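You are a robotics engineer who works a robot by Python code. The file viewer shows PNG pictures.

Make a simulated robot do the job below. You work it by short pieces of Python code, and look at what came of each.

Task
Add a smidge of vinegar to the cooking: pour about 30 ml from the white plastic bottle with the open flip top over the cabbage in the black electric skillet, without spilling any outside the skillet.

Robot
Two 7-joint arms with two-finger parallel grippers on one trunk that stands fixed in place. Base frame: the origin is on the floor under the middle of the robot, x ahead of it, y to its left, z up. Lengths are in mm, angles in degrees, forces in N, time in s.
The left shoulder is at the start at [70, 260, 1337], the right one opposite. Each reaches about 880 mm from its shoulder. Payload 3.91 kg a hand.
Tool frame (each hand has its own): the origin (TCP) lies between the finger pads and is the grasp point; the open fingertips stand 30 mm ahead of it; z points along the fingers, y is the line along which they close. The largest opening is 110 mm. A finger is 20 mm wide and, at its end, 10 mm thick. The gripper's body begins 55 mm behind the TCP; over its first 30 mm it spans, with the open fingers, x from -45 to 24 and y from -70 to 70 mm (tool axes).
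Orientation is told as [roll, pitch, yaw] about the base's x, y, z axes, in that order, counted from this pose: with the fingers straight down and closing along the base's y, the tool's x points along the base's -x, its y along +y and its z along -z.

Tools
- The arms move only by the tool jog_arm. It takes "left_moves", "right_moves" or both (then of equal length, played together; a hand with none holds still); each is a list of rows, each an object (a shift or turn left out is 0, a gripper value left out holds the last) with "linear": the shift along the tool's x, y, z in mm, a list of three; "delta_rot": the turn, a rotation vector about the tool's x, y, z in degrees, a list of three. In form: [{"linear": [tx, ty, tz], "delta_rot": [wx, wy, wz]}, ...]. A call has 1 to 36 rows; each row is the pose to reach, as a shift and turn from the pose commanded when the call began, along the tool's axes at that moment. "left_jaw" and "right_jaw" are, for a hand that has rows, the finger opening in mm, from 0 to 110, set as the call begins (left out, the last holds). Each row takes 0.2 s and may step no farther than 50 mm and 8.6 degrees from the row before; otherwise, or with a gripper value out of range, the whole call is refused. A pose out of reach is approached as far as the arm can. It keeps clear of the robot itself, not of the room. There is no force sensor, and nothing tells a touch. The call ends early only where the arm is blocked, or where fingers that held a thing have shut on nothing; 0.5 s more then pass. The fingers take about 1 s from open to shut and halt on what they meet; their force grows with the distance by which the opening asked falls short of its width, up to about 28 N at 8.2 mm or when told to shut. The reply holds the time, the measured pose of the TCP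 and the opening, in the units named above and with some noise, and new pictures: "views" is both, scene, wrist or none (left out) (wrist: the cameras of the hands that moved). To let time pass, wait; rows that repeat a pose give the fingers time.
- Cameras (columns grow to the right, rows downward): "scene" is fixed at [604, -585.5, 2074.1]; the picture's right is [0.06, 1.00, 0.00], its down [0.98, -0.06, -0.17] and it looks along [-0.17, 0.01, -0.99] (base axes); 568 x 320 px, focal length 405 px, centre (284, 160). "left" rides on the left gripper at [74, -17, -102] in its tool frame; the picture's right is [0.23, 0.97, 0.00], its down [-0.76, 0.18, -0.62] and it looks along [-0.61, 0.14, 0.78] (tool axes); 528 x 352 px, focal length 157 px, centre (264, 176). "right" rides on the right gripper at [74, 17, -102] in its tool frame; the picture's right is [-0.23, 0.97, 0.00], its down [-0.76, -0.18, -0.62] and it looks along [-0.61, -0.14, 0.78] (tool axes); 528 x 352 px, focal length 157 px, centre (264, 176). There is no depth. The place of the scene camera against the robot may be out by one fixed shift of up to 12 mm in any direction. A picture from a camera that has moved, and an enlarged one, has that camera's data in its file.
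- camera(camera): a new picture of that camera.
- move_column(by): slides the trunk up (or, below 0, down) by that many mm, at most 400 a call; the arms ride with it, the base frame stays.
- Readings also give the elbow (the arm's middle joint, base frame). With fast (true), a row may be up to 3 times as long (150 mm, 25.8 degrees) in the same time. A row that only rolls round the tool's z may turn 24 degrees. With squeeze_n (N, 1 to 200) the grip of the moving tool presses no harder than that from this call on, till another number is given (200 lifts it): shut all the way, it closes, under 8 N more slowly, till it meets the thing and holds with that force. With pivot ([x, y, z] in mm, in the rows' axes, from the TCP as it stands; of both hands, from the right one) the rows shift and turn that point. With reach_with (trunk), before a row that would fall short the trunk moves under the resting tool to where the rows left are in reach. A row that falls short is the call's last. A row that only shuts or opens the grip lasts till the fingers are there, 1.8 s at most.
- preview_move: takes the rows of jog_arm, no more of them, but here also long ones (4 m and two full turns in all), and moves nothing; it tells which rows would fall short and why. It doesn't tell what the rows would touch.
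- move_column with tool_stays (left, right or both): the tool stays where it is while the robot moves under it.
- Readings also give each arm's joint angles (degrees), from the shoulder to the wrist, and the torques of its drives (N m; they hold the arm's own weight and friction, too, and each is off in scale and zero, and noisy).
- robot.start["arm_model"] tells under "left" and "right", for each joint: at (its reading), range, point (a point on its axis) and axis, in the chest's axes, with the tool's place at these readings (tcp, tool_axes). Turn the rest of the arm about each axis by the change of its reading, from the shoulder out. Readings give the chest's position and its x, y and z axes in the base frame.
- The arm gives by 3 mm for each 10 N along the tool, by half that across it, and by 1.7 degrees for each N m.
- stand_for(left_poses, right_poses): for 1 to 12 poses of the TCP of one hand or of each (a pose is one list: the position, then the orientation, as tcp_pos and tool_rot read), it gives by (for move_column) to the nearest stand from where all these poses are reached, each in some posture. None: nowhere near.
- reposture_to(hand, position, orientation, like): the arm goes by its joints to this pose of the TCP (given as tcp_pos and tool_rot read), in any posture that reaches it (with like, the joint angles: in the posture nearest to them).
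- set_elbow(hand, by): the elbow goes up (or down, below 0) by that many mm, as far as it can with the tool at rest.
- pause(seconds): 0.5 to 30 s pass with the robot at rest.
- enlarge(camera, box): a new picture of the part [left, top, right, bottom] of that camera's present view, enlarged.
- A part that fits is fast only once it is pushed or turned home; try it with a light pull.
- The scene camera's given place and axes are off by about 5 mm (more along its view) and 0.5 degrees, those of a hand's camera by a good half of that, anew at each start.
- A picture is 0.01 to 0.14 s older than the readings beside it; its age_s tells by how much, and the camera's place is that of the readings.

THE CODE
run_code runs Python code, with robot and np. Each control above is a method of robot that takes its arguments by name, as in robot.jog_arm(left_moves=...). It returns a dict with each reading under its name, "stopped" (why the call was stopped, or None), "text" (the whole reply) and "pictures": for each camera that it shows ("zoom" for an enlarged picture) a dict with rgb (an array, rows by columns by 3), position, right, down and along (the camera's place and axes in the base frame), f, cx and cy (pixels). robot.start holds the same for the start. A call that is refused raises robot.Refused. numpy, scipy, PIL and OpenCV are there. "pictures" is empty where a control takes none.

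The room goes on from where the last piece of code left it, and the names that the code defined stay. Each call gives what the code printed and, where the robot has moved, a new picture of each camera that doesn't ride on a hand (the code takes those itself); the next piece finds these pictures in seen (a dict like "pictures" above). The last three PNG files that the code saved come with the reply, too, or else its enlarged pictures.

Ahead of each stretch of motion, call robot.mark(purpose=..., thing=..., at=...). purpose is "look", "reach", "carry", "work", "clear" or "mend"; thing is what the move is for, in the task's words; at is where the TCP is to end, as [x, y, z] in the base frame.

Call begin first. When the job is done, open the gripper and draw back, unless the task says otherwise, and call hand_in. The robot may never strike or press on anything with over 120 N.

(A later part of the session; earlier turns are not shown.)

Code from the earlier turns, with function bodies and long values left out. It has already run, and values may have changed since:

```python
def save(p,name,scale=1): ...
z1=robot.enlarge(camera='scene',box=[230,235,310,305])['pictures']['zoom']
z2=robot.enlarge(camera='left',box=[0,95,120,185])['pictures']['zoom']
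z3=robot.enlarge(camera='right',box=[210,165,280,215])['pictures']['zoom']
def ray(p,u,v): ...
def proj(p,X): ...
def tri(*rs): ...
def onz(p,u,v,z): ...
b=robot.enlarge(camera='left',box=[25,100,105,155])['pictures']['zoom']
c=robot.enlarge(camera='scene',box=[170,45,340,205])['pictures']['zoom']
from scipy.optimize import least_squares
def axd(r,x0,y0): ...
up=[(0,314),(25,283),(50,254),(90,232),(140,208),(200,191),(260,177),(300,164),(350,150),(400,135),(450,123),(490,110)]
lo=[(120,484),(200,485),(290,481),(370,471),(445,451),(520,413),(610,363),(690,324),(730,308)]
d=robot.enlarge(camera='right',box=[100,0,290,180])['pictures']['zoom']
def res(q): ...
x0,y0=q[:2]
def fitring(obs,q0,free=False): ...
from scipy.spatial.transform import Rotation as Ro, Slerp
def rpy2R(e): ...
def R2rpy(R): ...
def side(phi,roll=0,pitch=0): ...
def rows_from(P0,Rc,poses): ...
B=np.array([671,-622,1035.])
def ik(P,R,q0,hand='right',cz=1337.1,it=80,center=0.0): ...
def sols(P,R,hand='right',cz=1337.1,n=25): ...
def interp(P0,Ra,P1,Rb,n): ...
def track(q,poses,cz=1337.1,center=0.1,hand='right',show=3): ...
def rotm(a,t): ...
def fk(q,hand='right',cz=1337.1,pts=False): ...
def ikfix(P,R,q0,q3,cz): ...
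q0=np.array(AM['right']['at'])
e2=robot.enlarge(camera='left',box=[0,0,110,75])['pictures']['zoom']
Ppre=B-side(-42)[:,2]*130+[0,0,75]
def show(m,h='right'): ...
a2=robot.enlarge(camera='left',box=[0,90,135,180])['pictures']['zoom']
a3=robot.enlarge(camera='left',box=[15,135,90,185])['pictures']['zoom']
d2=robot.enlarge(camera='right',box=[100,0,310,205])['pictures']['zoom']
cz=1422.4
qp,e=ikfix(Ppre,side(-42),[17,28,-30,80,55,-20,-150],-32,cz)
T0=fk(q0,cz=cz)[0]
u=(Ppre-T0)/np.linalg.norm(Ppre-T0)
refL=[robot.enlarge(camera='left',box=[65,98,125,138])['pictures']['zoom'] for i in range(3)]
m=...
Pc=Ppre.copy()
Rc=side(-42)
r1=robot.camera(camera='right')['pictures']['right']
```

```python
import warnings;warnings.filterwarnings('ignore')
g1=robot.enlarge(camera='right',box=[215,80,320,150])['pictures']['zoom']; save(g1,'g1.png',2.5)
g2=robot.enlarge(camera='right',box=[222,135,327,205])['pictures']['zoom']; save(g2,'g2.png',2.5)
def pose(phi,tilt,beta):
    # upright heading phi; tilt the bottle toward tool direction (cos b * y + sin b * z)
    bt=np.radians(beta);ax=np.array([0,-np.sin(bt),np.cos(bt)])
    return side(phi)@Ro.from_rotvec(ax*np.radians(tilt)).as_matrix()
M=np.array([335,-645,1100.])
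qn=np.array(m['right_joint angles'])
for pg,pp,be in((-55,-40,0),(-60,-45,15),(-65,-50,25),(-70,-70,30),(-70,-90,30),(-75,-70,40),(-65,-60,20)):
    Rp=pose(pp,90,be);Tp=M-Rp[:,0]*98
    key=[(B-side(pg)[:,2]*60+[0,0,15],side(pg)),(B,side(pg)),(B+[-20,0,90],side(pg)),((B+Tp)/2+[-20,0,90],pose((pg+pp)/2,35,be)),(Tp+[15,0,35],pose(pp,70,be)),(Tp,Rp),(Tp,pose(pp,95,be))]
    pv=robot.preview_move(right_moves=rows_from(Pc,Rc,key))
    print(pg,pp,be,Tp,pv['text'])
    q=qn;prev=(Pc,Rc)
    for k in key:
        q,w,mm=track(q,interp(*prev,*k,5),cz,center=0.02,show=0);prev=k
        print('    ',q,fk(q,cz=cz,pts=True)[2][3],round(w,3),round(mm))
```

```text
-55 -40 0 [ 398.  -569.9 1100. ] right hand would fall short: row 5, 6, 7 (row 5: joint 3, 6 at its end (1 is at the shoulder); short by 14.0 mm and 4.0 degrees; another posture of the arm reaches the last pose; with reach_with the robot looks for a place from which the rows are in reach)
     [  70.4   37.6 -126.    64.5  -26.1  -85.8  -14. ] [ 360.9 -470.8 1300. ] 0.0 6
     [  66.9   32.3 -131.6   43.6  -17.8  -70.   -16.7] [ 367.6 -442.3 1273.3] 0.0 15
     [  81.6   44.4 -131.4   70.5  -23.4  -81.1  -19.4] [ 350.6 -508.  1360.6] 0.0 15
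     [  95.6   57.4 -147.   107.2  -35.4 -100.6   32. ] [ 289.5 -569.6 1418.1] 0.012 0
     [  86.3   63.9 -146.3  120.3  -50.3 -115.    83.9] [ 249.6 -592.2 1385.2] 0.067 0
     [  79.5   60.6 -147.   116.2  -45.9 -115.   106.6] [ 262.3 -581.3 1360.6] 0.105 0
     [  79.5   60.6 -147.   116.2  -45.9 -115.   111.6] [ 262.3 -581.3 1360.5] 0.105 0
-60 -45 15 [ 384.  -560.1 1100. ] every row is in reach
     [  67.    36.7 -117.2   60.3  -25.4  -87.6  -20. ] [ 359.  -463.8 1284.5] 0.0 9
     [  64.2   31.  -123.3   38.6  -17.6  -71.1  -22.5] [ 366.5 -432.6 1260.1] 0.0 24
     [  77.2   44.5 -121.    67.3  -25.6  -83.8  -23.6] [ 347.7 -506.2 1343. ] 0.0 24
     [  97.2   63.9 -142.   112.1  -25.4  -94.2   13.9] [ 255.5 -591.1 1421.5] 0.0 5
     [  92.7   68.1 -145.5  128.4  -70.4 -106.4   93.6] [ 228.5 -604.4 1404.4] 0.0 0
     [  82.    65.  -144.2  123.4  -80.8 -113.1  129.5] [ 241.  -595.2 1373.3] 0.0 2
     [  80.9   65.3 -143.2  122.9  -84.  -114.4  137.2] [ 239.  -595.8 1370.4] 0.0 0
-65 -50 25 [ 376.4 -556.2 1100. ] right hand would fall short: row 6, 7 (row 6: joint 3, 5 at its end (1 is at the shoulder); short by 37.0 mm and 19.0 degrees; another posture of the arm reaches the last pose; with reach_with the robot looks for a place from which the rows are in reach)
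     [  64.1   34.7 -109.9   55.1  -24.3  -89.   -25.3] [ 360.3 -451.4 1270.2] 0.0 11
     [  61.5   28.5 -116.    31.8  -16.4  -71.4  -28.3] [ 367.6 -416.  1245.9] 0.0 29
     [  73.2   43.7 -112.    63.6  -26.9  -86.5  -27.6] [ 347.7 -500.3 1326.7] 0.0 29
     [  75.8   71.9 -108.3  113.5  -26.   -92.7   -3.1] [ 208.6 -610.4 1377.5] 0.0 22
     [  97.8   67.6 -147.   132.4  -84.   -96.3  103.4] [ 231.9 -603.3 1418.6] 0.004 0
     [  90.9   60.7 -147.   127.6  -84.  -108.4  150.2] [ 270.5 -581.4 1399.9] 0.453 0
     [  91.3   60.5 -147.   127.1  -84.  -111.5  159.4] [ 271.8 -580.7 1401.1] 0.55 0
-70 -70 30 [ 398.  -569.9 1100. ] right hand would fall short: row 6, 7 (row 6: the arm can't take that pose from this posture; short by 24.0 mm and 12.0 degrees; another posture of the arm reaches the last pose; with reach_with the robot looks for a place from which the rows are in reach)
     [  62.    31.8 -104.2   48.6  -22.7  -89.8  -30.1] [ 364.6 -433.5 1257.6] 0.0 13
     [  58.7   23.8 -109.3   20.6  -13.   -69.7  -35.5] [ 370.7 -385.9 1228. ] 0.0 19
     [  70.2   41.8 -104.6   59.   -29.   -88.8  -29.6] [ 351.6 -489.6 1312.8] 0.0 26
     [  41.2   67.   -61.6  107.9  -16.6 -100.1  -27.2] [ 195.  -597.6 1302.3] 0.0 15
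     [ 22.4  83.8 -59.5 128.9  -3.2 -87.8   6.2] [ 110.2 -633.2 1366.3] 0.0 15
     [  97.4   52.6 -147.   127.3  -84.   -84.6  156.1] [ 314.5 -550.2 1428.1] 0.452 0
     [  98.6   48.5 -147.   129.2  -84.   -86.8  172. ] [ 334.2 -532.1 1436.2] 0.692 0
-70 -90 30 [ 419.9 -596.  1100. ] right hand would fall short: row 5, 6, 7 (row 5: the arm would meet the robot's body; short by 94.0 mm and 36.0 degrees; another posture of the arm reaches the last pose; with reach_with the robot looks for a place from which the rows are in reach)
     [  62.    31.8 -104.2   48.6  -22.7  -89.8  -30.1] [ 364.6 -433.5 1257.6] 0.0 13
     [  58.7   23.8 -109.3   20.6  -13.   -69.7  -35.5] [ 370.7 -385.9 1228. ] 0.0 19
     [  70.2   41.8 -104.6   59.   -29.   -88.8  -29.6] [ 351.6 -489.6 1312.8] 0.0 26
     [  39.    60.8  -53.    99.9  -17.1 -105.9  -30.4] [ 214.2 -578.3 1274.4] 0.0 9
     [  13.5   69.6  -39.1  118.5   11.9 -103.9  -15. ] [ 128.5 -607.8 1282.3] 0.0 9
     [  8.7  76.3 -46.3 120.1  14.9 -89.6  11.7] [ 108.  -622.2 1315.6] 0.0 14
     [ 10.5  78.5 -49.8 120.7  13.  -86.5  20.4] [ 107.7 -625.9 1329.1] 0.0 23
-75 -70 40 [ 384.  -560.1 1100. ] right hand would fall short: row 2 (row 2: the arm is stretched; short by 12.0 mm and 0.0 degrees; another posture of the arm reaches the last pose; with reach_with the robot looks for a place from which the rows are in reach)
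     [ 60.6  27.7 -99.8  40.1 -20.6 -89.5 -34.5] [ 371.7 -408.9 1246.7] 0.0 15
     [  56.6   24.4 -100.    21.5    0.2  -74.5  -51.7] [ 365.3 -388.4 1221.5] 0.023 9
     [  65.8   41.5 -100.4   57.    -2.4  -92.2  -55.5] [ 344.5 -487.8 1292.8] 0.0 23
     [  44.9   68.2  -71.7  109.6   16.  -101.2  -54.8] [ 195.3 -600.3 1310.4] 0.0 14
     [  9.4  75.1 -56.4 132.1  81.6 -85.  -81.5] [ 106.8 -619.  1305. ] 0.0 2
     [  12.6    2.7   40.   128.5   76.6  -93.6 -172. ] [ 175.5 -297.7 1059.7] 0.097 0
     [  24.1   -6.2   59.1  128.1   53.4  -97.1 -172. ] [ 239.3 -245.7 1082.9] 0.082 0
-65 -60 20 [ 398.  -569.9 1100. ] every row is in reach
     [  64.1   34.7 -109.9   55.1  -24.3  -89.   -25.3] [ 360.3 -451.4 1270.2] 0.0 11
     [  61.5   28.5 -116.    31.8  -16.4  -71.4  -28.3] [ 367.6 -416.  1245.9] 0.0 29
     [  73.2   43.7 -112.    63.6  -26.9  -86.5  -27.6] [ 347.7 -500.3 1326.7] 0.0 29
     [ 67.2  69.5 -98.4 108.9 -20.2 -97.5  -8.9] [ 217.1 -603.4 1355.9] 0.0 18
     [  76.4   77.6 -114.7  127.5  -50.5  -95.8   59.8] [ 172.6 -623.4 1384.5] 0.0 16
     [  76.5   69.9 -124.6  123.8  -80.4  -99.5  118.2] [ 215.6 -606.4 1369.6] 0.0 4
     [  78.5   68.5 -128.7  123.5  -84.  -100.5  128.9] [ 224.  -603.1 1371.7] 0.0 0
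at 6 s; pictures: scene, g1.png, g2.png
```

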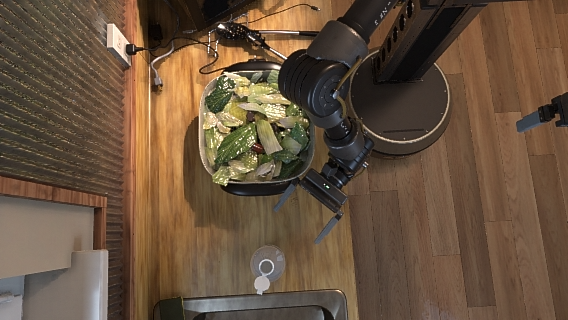

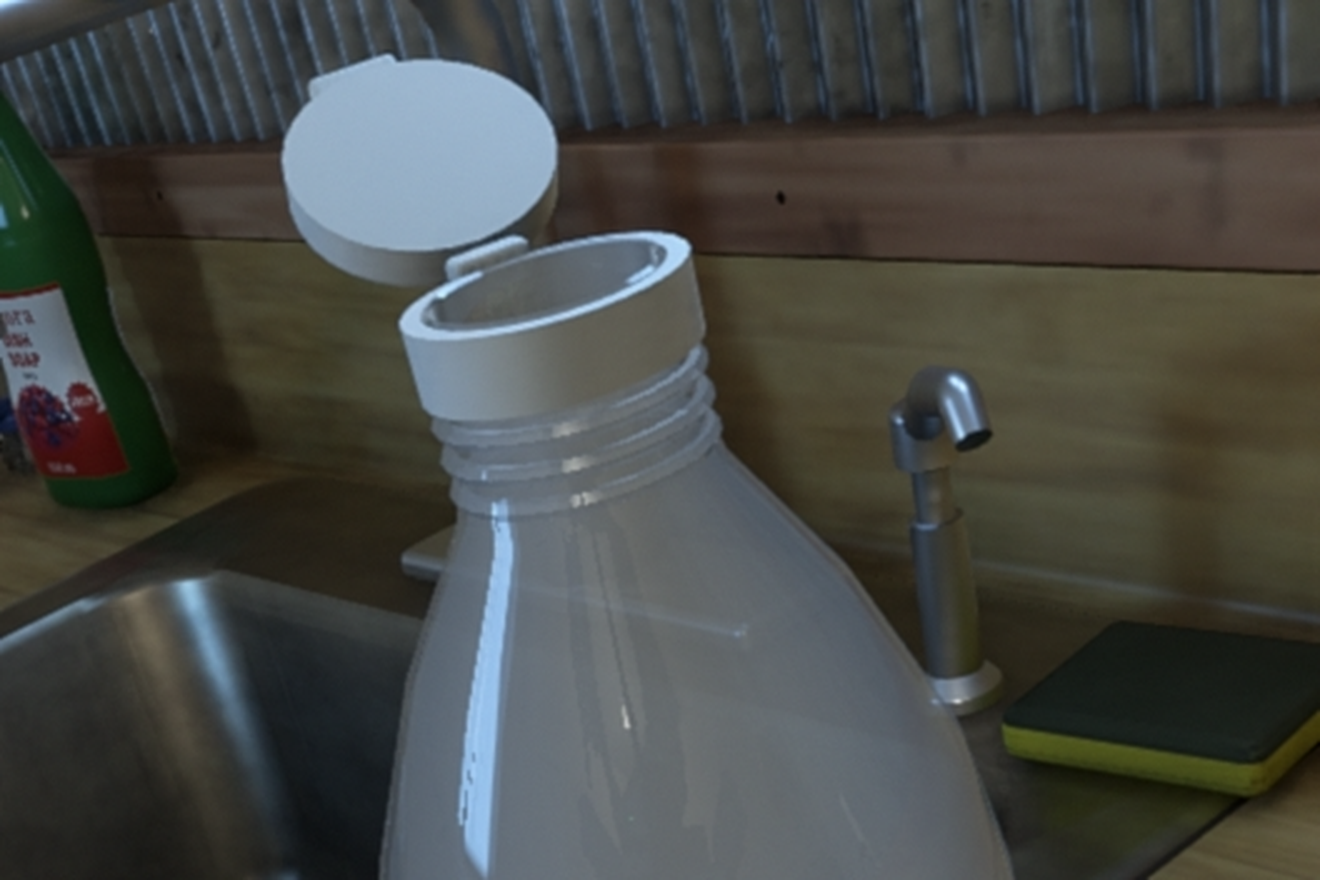

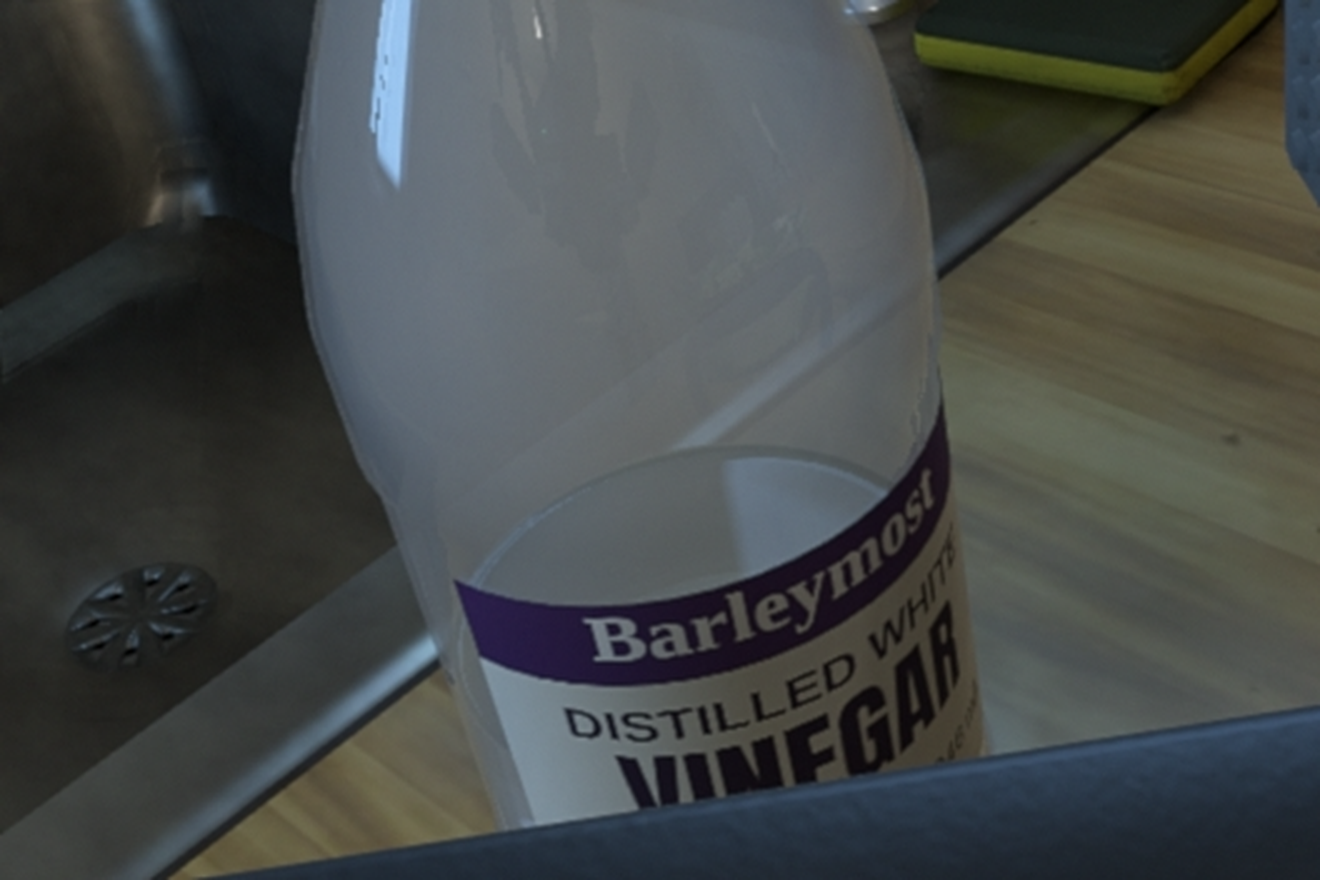

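```python
out=[]
for pg in (-55,-62):
  key0=[(B-side(pg)[:,2]*60+[0,0,15],side(pg)),(B,side(pg))]
  qg=qn;prev=(Pc,Rc)
  for k in key0: qg,_,_=track(qg,interp(*prev,*k,5),cz,center=0.0,show=0);prev=k
  for pp in (0,-15,-30,-45,-60,-75):
    for be in (0,10,20,30):
      Rp=pose(pp,90,be);Tp=M-Rp[:,0]*98
      key=[(B+[-10,0,70],side(pg)),((B+Tp)/2+[-20,0,70],pose((pg+pp)/2,35,be)),(Tp+[15,0,25],pose(pp,70,be)),(Tp,Rp),(Tp,pose(pp,94,be))]
      q=qg;prev=key0[-1];W=0;MM=99
      for k in key:
        q,w,mm=track(q,interp(*prev,*k,5),cz,center=0.01,show=0);prev=k;W=max(W,w);MM=min(MM,mm)
      if pg==-55:
        pv=robot.preview_move(right_moves=rows_from(Pc,Rc,key0+key))
        print(pg,pp,be,q,fk(q,cz=cz,pts=True)[2][3],round(W,3),round(MM),pv['text'][:90])
  break
Lg1=[(457,522),(436,585),(420,630),(406,675),(392,770),(380,865)]
Rg1=[(724,440),(780,497),(840,558),(900,638),(955,716),(985,790),(1012,870)]
Lg2=[(315,10),(303,100),(292,180),(297,250),(305,320),(330,390),(358,465),(385,505),(420,605),(450,685),(495,820)]
Rg2=[(872,30),(900,105),(924,175),(934,260),(941,360),(965,590),(985,740)]
def res(q):
    x0,y0=q[:2];o=[]
    for p,pts,s,k in((z2,up[7:11],-1,2),(z2,lo[6:8],1,2),(g2,Lg2[7:],-1,2.5),(g2,Rg2[5:],1,2.5)):
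        o+=[axd(ray(p,u/k,v/k),x0,y0)[0]-s*q[2] for u,v in pts]
    return o
q=least_squares(res,[670,-620,42]).x;print(q);x0,y0=q[:2]
for nm,p,pts in(('L1',g1,Lg1),('R1',g1,Rg1),('L2',g2,Lg2),('R2',g2,Rg2),('cap',g1,[(399,326),(691,246),(545,286),(421,403),(705,333)])):
    print(nm,np.array([axd(ray(p,u/2.5,v/2.5),x0,y0) for u,v in pts]).T)
print('mouth',tri(ray(a2,359/2.5,474/2.5),ray(g1,545/2.5,285/2.5)))
print('label corner',tri(ray(refL[0],652/2.5,578/2.5),ray(g2,453/2.5,579/2.5)))
```

```text
-55 0 0 [  64.4   68.4 -147.   116.3  -82.3 -115.   148.8] [ 198.5 -605.5 1332.2] 0.904 0 right hand would fall short: row 4, 5, 6, 7 (row 4: joint 3 at its end (1 is at the should
-55 0 10 [  66.1   67.  -147.   114.6  -84.  -115.   163. ] [ 209.2 -601.5 1332.6] 0.996 0 right hand would fall short: row 4 (row 4: joint 3 at its end (1 is at the shoulder); shor
-55 0 20 [  73.3   61.4 -147.   112.7  -84.  -115.   172. ] [ 250.1 -584.1 1341.4] 1.209 0 every row is in reach
-55 0 30 [  90.6   55.6 -147.   120.5  -84.  -115.   172. ] [ 298.  -562.5 1399.1] 1.566 0 every row is in reach
-55 -15 0 [  70.8   63.7 -147.   117.2  -74.3 -115.   139.5] [ 234.1 -591.6 1338. ] 0.535 0 right hand would fall short: row 4, 5, 6, 7 (row 4: joint 3 at its end (1 is at the should
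-55 -15 10 [  73.1   65.  -147.   118.5  -84.  -115.   154.4] [ 230.4 -595.5 1346.8] 0.61 0 right hand would fall short: row 4, 5, 6, 7 (row 4: joint 3 at its end (1 is at the should
-55 -15 20 [  76.7   61.8 -147.   117.7  -84.  -115.   172. ] [ 252.4 -585.4 1352.9] 0.928 0 right hand would fall short: row 4, 5, 6, 7 (row 4: joint 3 at its end (1 is at the should
-55 -15 30 [  90.2   56.8 -147.   123.5  -84.  -115.   172. ] [ 291.7 -567.  1397.3] 1.406 0 right hand would fall short: row 4 (row 4: joint 3 at its end (1 is at the shoulder); shor
-55 -30 0 [  76.4   61.1 -147.   117.1  -60.  -115.   124.7] [ 255.9 -583.  1351. ] 0.245 0 right hand would fall short: row 5, 6, 7 (row 5: joint 3, 6 at its end (1 is at the should
-55 -30 10 [  77.4   64.9 -147.   120.9  -84.  -115.   141.5] [ 236.  -595.3 1358.8] 0.27 0 right hand would fall short: row 5, 6, 7 (row 5: joint 3, 6 at its end (1 is at the should
-55 -30 20 [  82.9   61.6 -147.   122.4  -84.  -115.   163.4] [ 260.1 -584.7 1372.6] 0.619 0 right hand would fall short: row 5, 6, 7 (row 5: joint 3, 5 at its end (1 is at the should
-55 -30 30 [  92.2   57.9 -147.   126.7  -84.  -115.   172. ] [ 286.  -571.5 1404.8] 1.184 0 right hand would fall short: row 4, 5, 6, 7 (row 4: joint 3 at its end (1 is at the should
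-55 -45 0 [  80.6   60.6 -147.   115.4  -37.3 -115.   102.3] [ 263.6 -581.2 1364.4] 0.055 0 right hand would fall short: row 5, 6, 7 (row 5: joint 3, 6 at its end (1 is at the should
-55 -45 10 [  80.    65.  -141.7  121.   -69.5 -114.5  124.1] [ 240.7 -594.5 1367.7] 0.01 0 every row is in reach
-55 -45 20 [  86.3   62.9 -147.   124.9  -84.  -114.8  147.6] [ 255.6 -588.8 1384.5] 0.273 0 right hand would fall short: row 6, 7 (row 6: joint 3, 5 at its end (1 is at the shoulder)
-55 -45 30 [  95.6   59.3 -147.   129.3  -84.  -115.   172. ] [ 279.3 -576.5 1416.9] 1.01 0 right hand would fall short: row 5, 6, 7 (row 5: joint 3, 5 at its end (1 is at the should
-55 -60 0 [  76.3   63.1 -136.5  110.6  -15.5 -114.7   76.9] [ 249.4 -587.7 1355.8] 0.0 0 every row is in reach
-55 -60 10 [  83.9   66.4 -140.8  118.8  -37.9 -106.    94. ] [ 236.  -598.7 1380.8] 0.0 1 every row is in reach
-55 -60 20 [  88.7   65.1 -144.   123.9  -73.4  -99.3  125.3] [ 245.5 -595.2 1393.5] 0.0 0 every row is in reach
-55 -60 30 [  97.9   53.5 -147.   131.   -84.  -100.1  172. ] [ 310.2 -553.8 1429.7] 0.822 0 right hand would fall short: row 6, 7 (row 6: joint 3, 5 at its end (1 is at the shoulder)
-55 -75 0 [  64.9   64.2 -118.3  102.7    0.3 -115.    55.6] [ 235.2 -588.7 1329.2] 0.029 0 right hand would fall short: row 4, 5, 6, 7 (row 4: the arm would meet the robot's body; s
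-55 -75 10 [  68.2   70.3 -118.   113.   -12.4 -106.5   63.3] [ 207.  -606.9 1352.2] 0.0 6 every row is in reach
-55 -75 20 [  69.8   75.7 -112.5  120.4  -38.5  -94.5   79.1] [ 179.7 -619.4 1369.5] 0.0 14 every row is in reach
-55 -75 30 [  99.    50.3 -147.   126.3  -84.   -81.1  162. ] [ 325.6 -540.2 1436.8] 0.482 0 right hand would fall short: row 6, 7 (row 6: the arm can't take that pose from this postu
[ 593.6 -533.     6.6]
L1 [[ -13.1  -10.8   -9.1   -7.5   -4.8   -2.1]
 [1147.1 1143.8 1141.4 1138.9 1133.2 1127.1]]
R1 [[ -29.2  -31.7  -34.5  -37.2  -39.7  -40.9  -41.9]
 [1148.5 1144.9 1140.9 1135.7 1130.5 1125.5 1119.9]]
L2 [[  -6.8   -4.3   -1.9   -0.7    0.4    0.4    0.4   -0.5   -0.4   -0.5   -0.2]
 [1137.3 1131.8 1126.7 1121.8 1116.5 1110.5 1103.7 1099.5 1089.5 1080.7 1064.8]]
R2 [[ -40.   -41.   -41.9  -41.9  -41.5  -41.1  -41.2]
 [1130.2 1125.1 1120.1 1113.8 1105.7 1084.7 1068.6]]
cap [[ -13.   -29.5  -21.3  -13.   -29.3]
 [1158.3 1158.9 1158.5 1154.1 1154.4]]
mouth (array([ 665.9, -615.1, 1135.7]), [2.0148594185147912, 2.014859418515075])
label corner (array([ 661.5, -572.4, 1026.5]), [1.56357449970283, 1.5635744997025804])
at 6 s; pictures: scene
```

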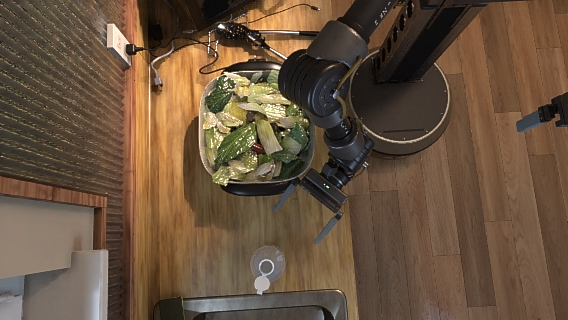

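```python
def camR(p):
    A=np.c_[p['right'],p['down'],p['along']];U,_,V=np.linalg.svd(A);return U@V
def corr(p,e):
    R=camR(p);R2=R@Ro.from_rotvec(np.radians(e[3:])).as_matrix()
    return dict(p,position=np.array(p['position'])+R@e[:3],right=R2[:,0],down=R2[:,1],along=R2[:,2])
PT=dict(
 sp1=[('s',z1,2,149,142),('l',z2,2,233,30),('r',z3,2,153,266),('l',a2,2.5,575,28)],
 sp2=[('s',z1,2,103,244),('l',z2,2,238,103),('r',z3,2,148,339),('l',a2,2.5,574,108),('r',g2,2.5,1232,439)],
 sp3=[('l',z2,2,904,98),('r',z3,2,844,56),('l',a2,2.5,1305,104)],
 sp4=[('s',z1,2,951,203),('r',z3,2,905,214)],
 mouth=[('s',z1,2,535.5,293),('l',a2,2.5,359,474),('r',g1,2.5,545,283)],
 lab1=[('l',b,2,577,456),('r',z3,2,660,472),('l',refL[0],2.5,652,578),('r',g2,2.5,453,579)],
 lab2=[('l',b,2,857,335),('r',z3,2,673,309),('l',refL[0],2.5,1021,420)],
 lab3=[('l',b,2,643,427),('l',refL[0],2.5,741,540),('r',g2,2.5,478,656)],
 leaf1=[('s',c,2.5,556,137),('r',d,2.5,338,269),('r',d2,2.5,429,233)],
 leaf3=[('s',c,2.5,620,301),('r',d,2.5,541,455),('r',d2,2.5,569,373)],
 leaf4=[('s',c,2.5,849,521),('r',d,2.5,842,641),('r',d2,2.5,793,520)],
 drop=[('s',c,2.5,680,413),('r',d,2.5,656,572),('r',d2,2.5,653,464)],
 leaf6=[('s',c,2.5,930,563),('r',d,2.5,921,668),('l',e2,2,318,100)],
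 leaf9=[('s',c,2.5,567,703),('r',r1,2.5,1116,398),('r',d2,2.5,660,657)][:2],
 tip=[('s',c,2.5,1065,205),('r',d,2.5,996,130),('r',d2,2.5,911,127)],
 knot=[('s',c,2.5,106,177),('r',d2,2.5,114,353)],
 screw=[('s',c,2.5,1337,443),('r',d,2.5,1277,117),('r',d2,2.5,1143,112)],
)
names=list(PT);X0=np.array([tri(*[ray(p,u/k,v/k) for _,p,k,u,v in PT[n]])[0] for n in names])
def ba(v):
    E=dict(s=v[:6],l=v[6:12],r=v[12:18]);x0,y0,R=v[18:21];X=v[21:].reshape(-1,3)
    o=list(E['s']/[7,7,9,.3,.3,.3])+list(E['l']/[2,2,2,.2,.2,.2])+list(E['r']/[2,2,2,.2,.2,.2])
    for n,x in zip(names,X):
        for cam,p,k,u,w in PT[n]:
            oo,dd=ray(corr(p,E[cam]),u/k,w/k);o+=list(np.cross(x-oo,dd)/(0.4+0.0015*np.linalg.norm(x-oo)))
    for cam,p,pts,s,k in(('l',z2,up[7:11],-1,2),('l',z2,lo[6:8],1,2),('r',g2,Lg2[7:],1,2.5),('r',g2,Rg2[5:],-1,2.5)):
        o+=[(axd(ray(corr(p,E[cam]),u/k,w/k),x0,y0)[0]-s*R)/1.5 for u,w in pts]
    o+=list((X[names.index('mouth')][:2]-[x0,y0])/0.5)
    return o
S=least_squares(ba,np.r_[np.zeros(18),668,-618,42,X0.ravel()]);v=S.x
E=dict(s=v[:6],l=v[6:12],r=v[12:18]);x0,y0=v[18:20];print({k:np.round(e,2).tolist() for k,e in E.items()},v[18:21],S.cost)
sd=np.sqrt(np.diag(np.linalg.inv(S.jac.T@S.jac)));print(sd[18:21])
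for n,x,s in zip(names,v[21:].reshape(-1,3),sd[21:].reshape(-1,3)):print(n,x,s)
for nm,p,pts in(('L1',g1,Lg1),('R1',g1,Rg1),('L2',g2,Lg2),('R2',g2,Rg2),('cap',g1,[(399,326),(691,246),(545,283),(421,403),(705,333)])):
    print(nm,np.array([axd(ray(corr(p,E['r']),u/2.5,v/2.5),x0,y0) for u,v in pts]).T)
```

```text
{'s': [1.09, -0.08, 5.85, 0.08, 0.24, 0.05], 'l': [0.83, 1.56, 0.29, -0.19, 0.25, -0.29], 'r': [2.05, 1.01, -0.09, -0.05, -0.05, -0.0]} [ 678.9 -624.7   42.3] 12.229709431870534
[2.4 1.6 0.6]
sp1 [ 644.3 -749.   914. ] [2.7 2.8 3.5]
sp2 [ 674.1 -763.7  914.3] [2.8 2.9 3.4]
sp3 [ 610.9 -511.1  916.7] [2.8 2.  3.9]
sp4 [ 679.4 -506.3  912.8] [3.5 1.7 4.8]
mouth [ 678.9 -624.8 1129.3] [2.4 1.6 1.6]
lab1 [ 675.2 -581.4 1013.1] [2.9 1.7 2.8]
lab2 [ 674.9 -580.2  944.9] [3.2 2.5 3.8]
lab3 [ 675.4 -581.5  998.1] [3.  2.1 3.1]
leaf1 [ 171.3 -714.7 1035.3] [1.8 3.3 5.2]
leaf3 [ 256.8 -686.8 1008.2] [1.5 2.8 5. ]
leaf4 [ 387.7 -569.6 1008.7] [1.9 1.8 4.6]
drop [ 323.9 -656.1 1012.9] [1.6 2.4 4.7]
leaf6 [ 416.7 -528.5 1004.2] [1.6 1.6 2.9]
leaf9 [ 479.4 -719.5 1039.9] [1.6 2.9 2.6]
tip [ 181.8 -426.5  908.6] [ 2.   1.6 10.3]
knot [ 179.3 -956.4 1032.7] [2.3 4.8 5.3]
screw [ 187.9 -101.8  247.1] [ 3.6  8.1 29.1]
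L1 [[  16.8   21.4   24.9   28.3   33.7   39.1]
 [1106.4 1099.9 1095.3 1090.5 1079.4 1067.7]]
R1 [[ -16.5  -21.7  -27.6  -33.3  -38.6  -41.1  -43.3]
 [1107.5 1099.4 1090.6 1079.2 1067.7 1056.8 1044.5]]
L2 [[  29.6   34.7   39.4   41.9   44.1   44.1   44.1   42.3   42.5   42.3   42.9]
 [1087.4 1076.7 1066.9 1057.2 1046.9 1034.9 1021.3 1012.7  992.6  975.1  943.2]]
R2 [[ -39.2  -41.4  -43.4  -43.3  -42.5  -41.6  -41.7]
 [1066.9 1055.8 1045.1 1031.4 1014.3  969.4  935.1]]
cap [[  17.   -17.1   -0.2   17.   -16.7]
 [1129.3 1129.1 1129.2 1120.6 1119.8]]
at 6 s; pictures: none, as the robot has not moved
```

```python
B=np.array([679,-624.7,1034.]);pg=-55
def sm(t): t=np.clip(t,0,1);return t*t*(3-2*t)
app=[]
for t in np.linspace(0,1,11)[1:]:
    ph=-42+(pg+42)*sm(t/0.75);dd=130*(1-sm(t));h=76*(1-sm(t/0.85))
    B0=np.array([671,-622,1034.])+(B-[671,-622,1034.])*sm(t/0.5)
    app.append((B0-side(ph)[:,2]*dd+[0,0,h],side(ph)))
print(robot.preview_move(right_moves=rows_from(Pc,Rc,app))['text'])
qg,_,_=track(qn,app,cz,center=0,show=5)
def carry(pp,be,M,tend=80,n=16):
    Rp=pose(pp,88,be);Tp=M-Rp[:,0]*95;ps=[]
    for t in np.linspace(0,1,n+1)[1:]:
        s=sm((t-0.08)/0.92);P=B*(1-s)+Tp*s
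        P[2]=B[2]+135*sm(t/0.4)-(B[2]+135-Tp[2]-10)*sm((t-0.6)/0.4)
        ps.append((P,pose(pg+(pp-pg)*s,tend*sm((t-0.25)/0.75),be)))
    return ps
for pp in (-55,-60,-65,-70,-75,-80):
    for be in (5,10,15,20):
        ps=carry(pp,be,M);ps+=[(M-pose(pp,t,be)[:,0]*95,pose(pp,t,be)) for t in (88,95)]
        q,w,mm=track(qg,ps,cz,center=0.01,show=0)
        print(pp,be,q,round(w,3),round(mm),robot.preview_move(right_moves=rows_from(Pc,Rc,app+ps))['text'][:130])
```

```text
every row is in reach
   4 [  74.3   38.7 -132.    68.6  -23.5  -85.   -13.7] elbow [ 362.5 -478.5 1318.9] 0.0
   9 [  65.9   30.5 -131.8   38.9  -17.7  -67.   -16.7] elbow [ 369.7 -432.2 1265.7] 0.0
-55 5 [  85.1   64.4 -145.8  118.1  -33.1 -111.2   94.6] 0.0 1 every row is in reach
-55 10 [  87.6   65.6 -146.2  121.3  -48.2 -107.6  106.1] 0.0 0 every row is in reach
-55 15 [  89.    65.7 -146.5  123.8  -65.6 -104.9  120.4] 0.0 0 every row is in reach
-55 20 [  89.1   64.8 -147.   125.6  -84.  -103.9  137.2] 0.007 0 every row is in reach
-60 5 [  82.    66.1 -139.9  116.5  -26.  -110.4   85.3] 0.0 4 every row is in reach
-60 10 [  85.9   67.5 -141.7  120.1  -39.2 -105.9   95.2] 0.0 5 every row is in reach
-60 15 [  89.    67.7 -143.2  123.   -55.9 -101.9  109. ] 0.0 4 every row is in reach
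-60 20 [  90.2   66.1 -144.4  125.1  -76.   -99.3  127.7] 0.0 3 every row is in reach
-65 5 [  76.5   67.8 -130.9  114.6  -20.6 -110.5   76.8] 0.0 4 every row is in reach
-65 10 [  79.4   70.2 -131.2  118.5  -32.9 -105.5   85.1] 0.0 9 every row is in reach
-65 15 [  81.7   71.7 -130.4  121.7  -49.5 -100.6   97.1] 0.0 14 every row is in reach
-65 20 [  82.4   71.1 -128.8  124.   -71.9  -96.4  115.7] 0.0 12 every row is in reach
-70 5 [  70.5   68.7 -122.1  112.3  -14.9 -111.1   68.7] 0.0 3 right hand would fall short: row 20, 21, 22, 23, 24, 25, 26, 27, 28 (row 20: the arm would meet the robot's body; short by 23.0 mm
-70 10 [  72.1   71.7 -121.   116.6  -25.3 -105.8   75. ] 0.0 8 right hand would fall short: row 20, 21, 22, 23, 24, 25, 26, 27, 28 (row 20: the arm would meet the robot's body; short by 6.0 mm 
-70 15 [  73.1   74.1 -118.4  120.2  -39.7 -100.2   84.2] 0.0 13 every row is in reach
-70 20 [  73.3   74.8 -114.7  122.9  -60.9  -94.7   99.9] 0.0 15 every row is in reach
-75 5 [  64.5   68.9 -113.7  109.8   -9.5 -112.1   61.4] 0.0 2 right hand would fall short: row 19, 20, 21, 22, 23, 24, 25, 26, 27, 28 (row 19: the arm would meet the robot's body; short by 8.0
-75 10 [  64.7   72.1 -111.4  114.5  -17.5 -106.7   65.7] 0.0 7 right hand would fall short: row 20, 21, 22, 23, 24, 25, 26, 27, 28 (row 20: the arm would meet the robot's body; short by 26.0 mm
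-75 15 [  64.1   75.1 -107.6  118.4  -28.4 -100.8   71.6] 0.0 12 right hand would fall short: row 20, 21, 22, 23, 24, 25, 26 (row 20: the arm would meet the robot's body; short by 11.0 mm and 4.0
-75 20 [  62.9   77.3 -102.2  121.6  -44.5  -94.5   81.9] 0.0 15 every row is in reach
-80 5 [  58.9   68.5 -105.7  106.9   -4.8 -113.4   55. ] 0.0 1 right hand would fall short: row 19, 20, 21, 22, 23, 24, 25, 26, 27, 28 (row 19: the arm would meet the robot's body; short by 17.
-80 10 [  57.8   71.8 -102.5  112.   -10.6 -108.1   57.5] 0.0 5 right hand would fall short: row 19, 20, 21, 22, 23, 24, 25, 26, 27, 28 (row 19: the arm would meet the robot's body; short by 13.
-80 15 [  55.6   75.   -97.8  116.3  -17.7 -102.2   60.5] 0.0 10 right hand would fall short: row 19, 20, 21, 22, 23, 24, 25, 26, 27, 28 (row 19: the arm would meet the robot's body; short by 5.0
-80 20 [ 52.2  78.1 -91.3 119.9 -27.  -95.6  64.8] 0.0 13 right hand would fall short: row 20, 21, 22, 23, 24, 25, 26, 27, 28 (row 20: the arm would meet the robot's body; short by 17.0 mm
at 6 s; pictures: scene
```

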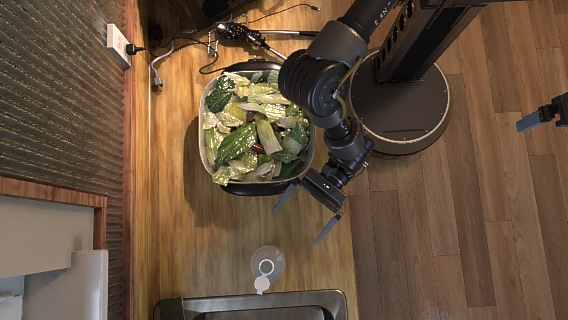

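```python
def go(poses,**kw):
    global Pc,Rc
    m=robot.jog_arm(right_moves=rows_from(Pc,Rc,poses),**kw)
    Pc,Rc=np.array(poses[-1][0],float),poses[-1][1]
    return m
robot.mark(purpose='reach',thing='white plastic vinegar bottle',at=[float(v) for v in B])
m=go(app);show(m)
print(Ro.from_matrix(Rc.T@rpy2R(m['right_tool_rot'])).as_rotvec(degrees=True).round(2).tolist())
r2=robot.camera(camera='right')['pictures']['right']; save(r2,'r2.png',2.5)
s2=robot.enlarge(camera='scene',box=[205,205,345,305])['pictures']['zoom']; save(s2,'s2.png',2.5)
```

```text
t 8.8 stopped None tcp [679.4, -626.3, 1033.9] rot [-167.0, 89.8, -41.9] w 110.2 
 q [65.8, 30.4, -132.1, 38.6, -17.8, -67.1, -16.3] elbow [371.6, -432.6, 1262.2] chest [-0.5, -0.2, 1422.3] 
 tq [18.5, 5.7, 2.04, -5.11, 0.41, -0.9, 0.16]
[0.1, 0.19, 0.05]
at 9 s; pictures: scene, r2.png, s2.png
```

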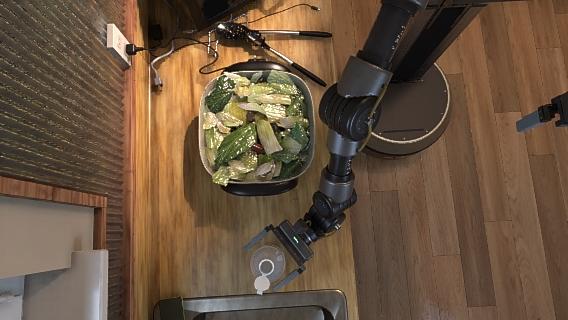

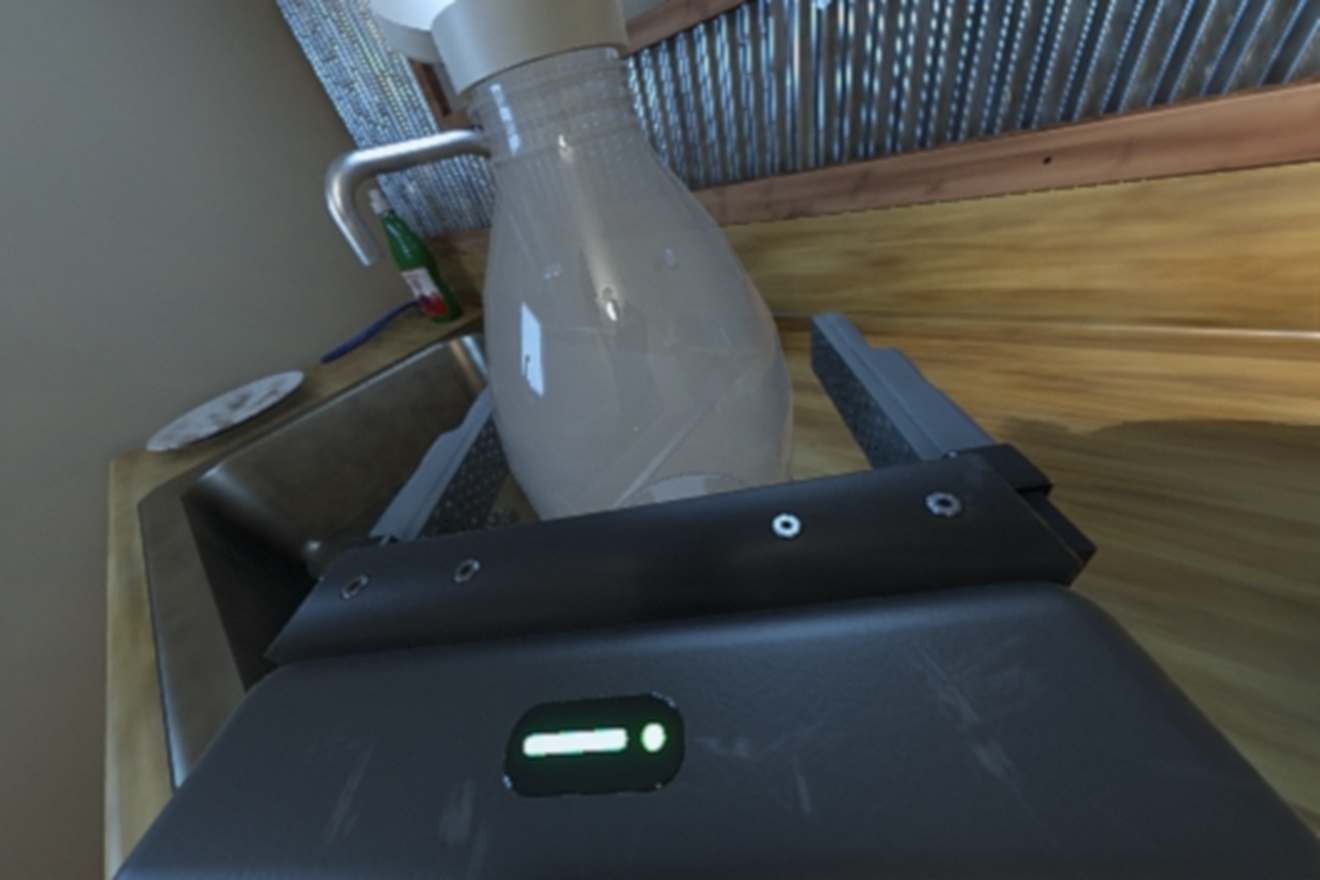

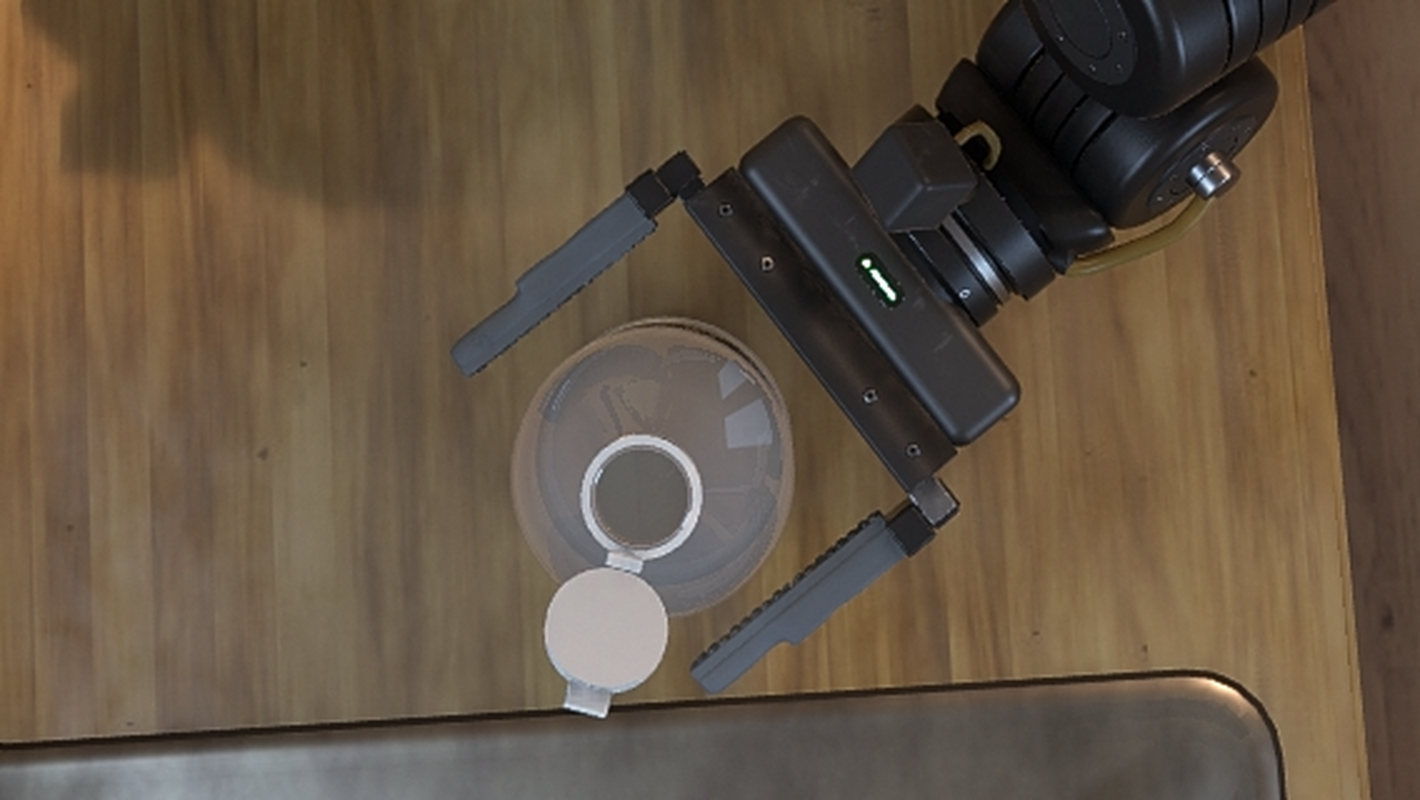

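```python
Bg=B+Rc[:,1]*-1.8
m=go([(Bg,Rc)],right_jaw=0,squeeze_n=18);show(m)
if m['right_width']>92:
    m=robot.pause(seconds=0.6);show(m)
mg=m
r3=robot.camera(camera='right')['pictures']['right']; save(r3,'r3.png',2.5)
def avg(cam,box,n=4):
    ps=[robot.enlarge(camera=cam,box=box)['pictures']['zoom'] for i in range(n)]
    p=dict(ps[0]);p['rgb']=np.mean([np.asarray(x['rgb'],float) for x in ps],0);return p
lv0=avg('right',[238,165,322,221]);save(lv0,'lv0.png',2.5)
lvL0=avg('left',[65,98,125,138]);save(lvL0,'lvL0.png',2.5)
```

```text
t 10.7 stopped None tcp [679.6, -624.3, 1033.9] rot [178.3, 90.0, -56.7] w 83.7 
 q [66.0, 30.4, -132.0, 38.9, -18.0, -67.1, -16.4] elbow [368.8, -430.4, 1267.7] chest [-0.2, -0.6, 1422.3] 
 tq [20.05, 6.17, 2.06, -6.76, 0.51, -1.5, 0.15]
at 11 s; pictures: scene, r3.png, lv0.png, lvL0.png
```

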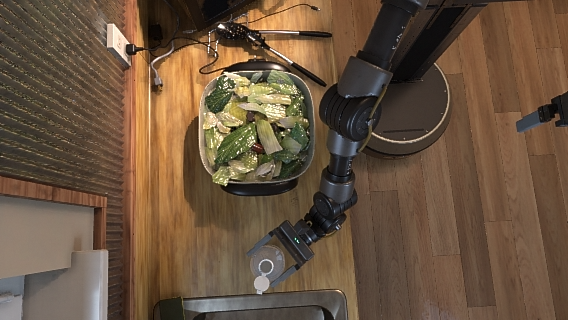

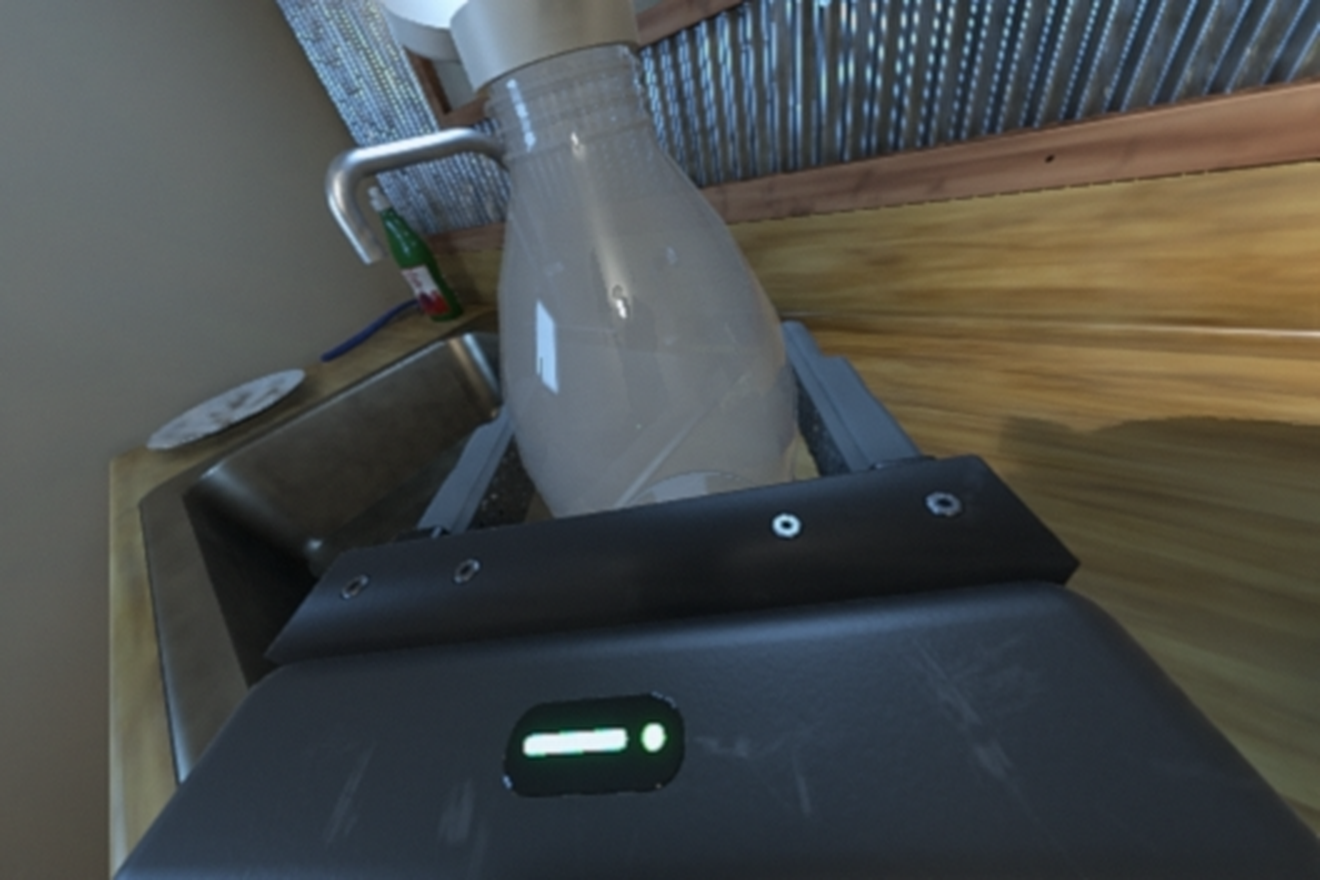

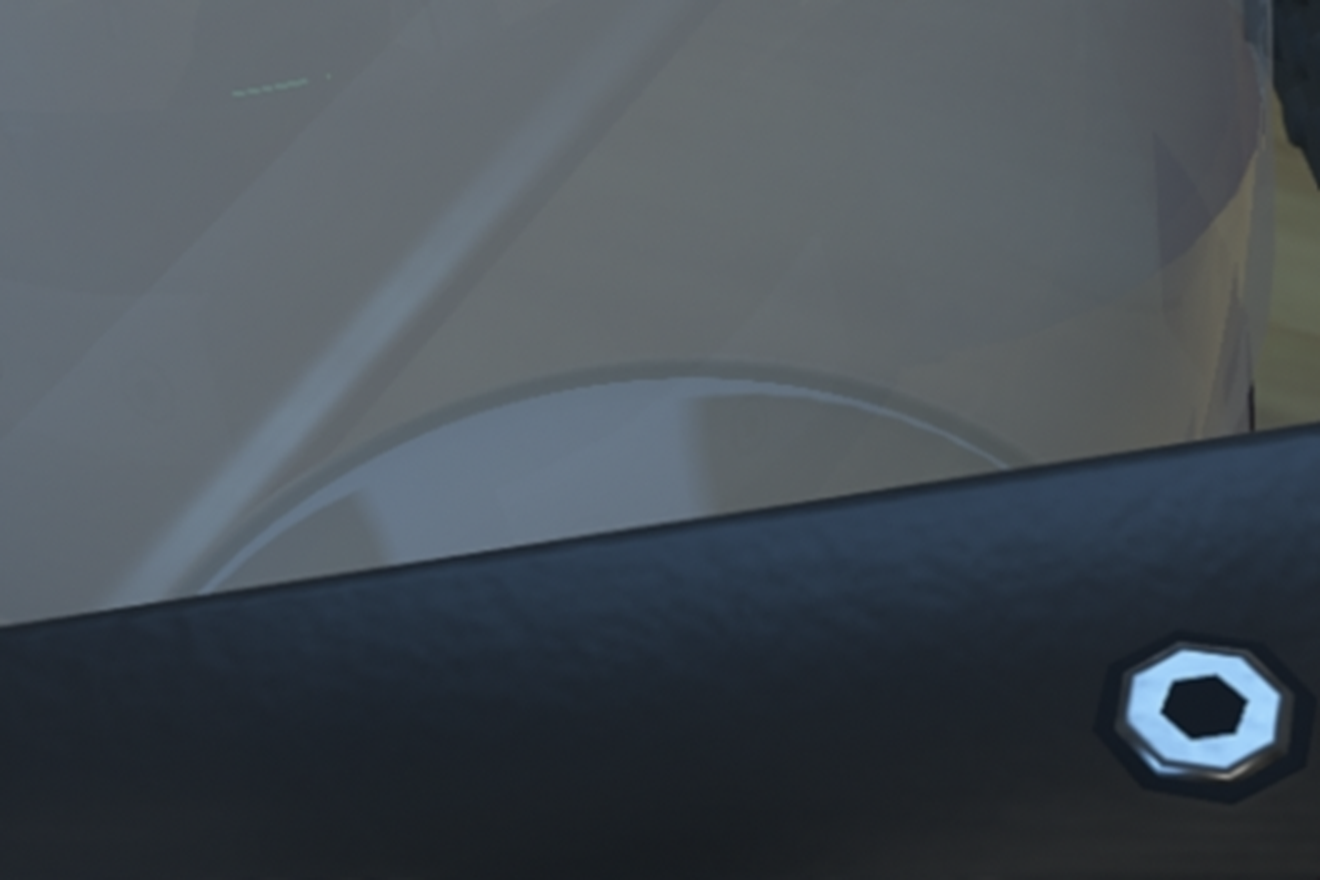

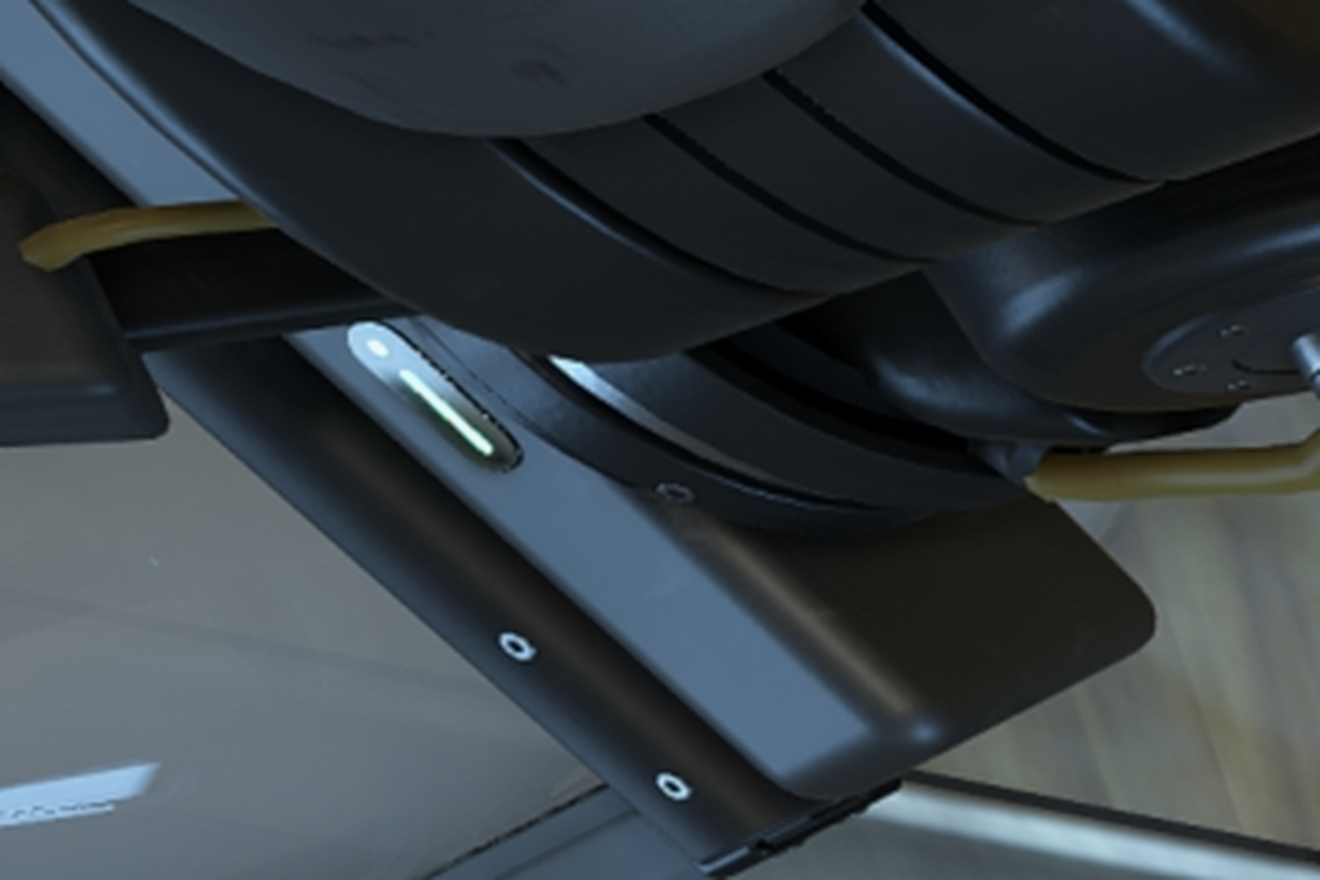

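```python
h1=avg('right',[160,0,310,100]);save(h1,'h1.png',2.5)
h2=avg('right',[165,80,360,210]);save(h2,'h2.png',2.5)
s3=avg('scene',[230,235,310,305]);save(s3,'s3.png',2.5)
Rm=rpy2R(mg['right_tool_rot']);Pm=np.array(mg['right_tcp_pos'])
print(Rm.T@(h1['position']-Pm),(Rm.T@camR(h1)).round(4).tolist())
print(h1['position'],h2['position'],r3['position'],lv0['position'])
print([np.array(p['along']).round(4).tolist() for p in (h1,h2,r3,lv0)])
```

```text
[  73.9   15.5 -103. ] [[-0.226, -0.7615, -0.6074], [0.9741, -0.1769, -0.1406], [-0.0004, -0.6235, 0.7818]]
[ 607.8 -548.8 1107.8] [ 607.8 -548.8 1107.8] [ 607.8 -548.8 1107.8] [ 607.8 -548.8 1107.8]
[[0.5636, -0.5598, -0.6074], [0.5636, -0.5598, -0.6074], [0.5636, -0.5598, -0.6074], [0.5636, -0.5598, -0.6074]]
at 11 s; pictures: h1.png, h2.png, s3.png
```

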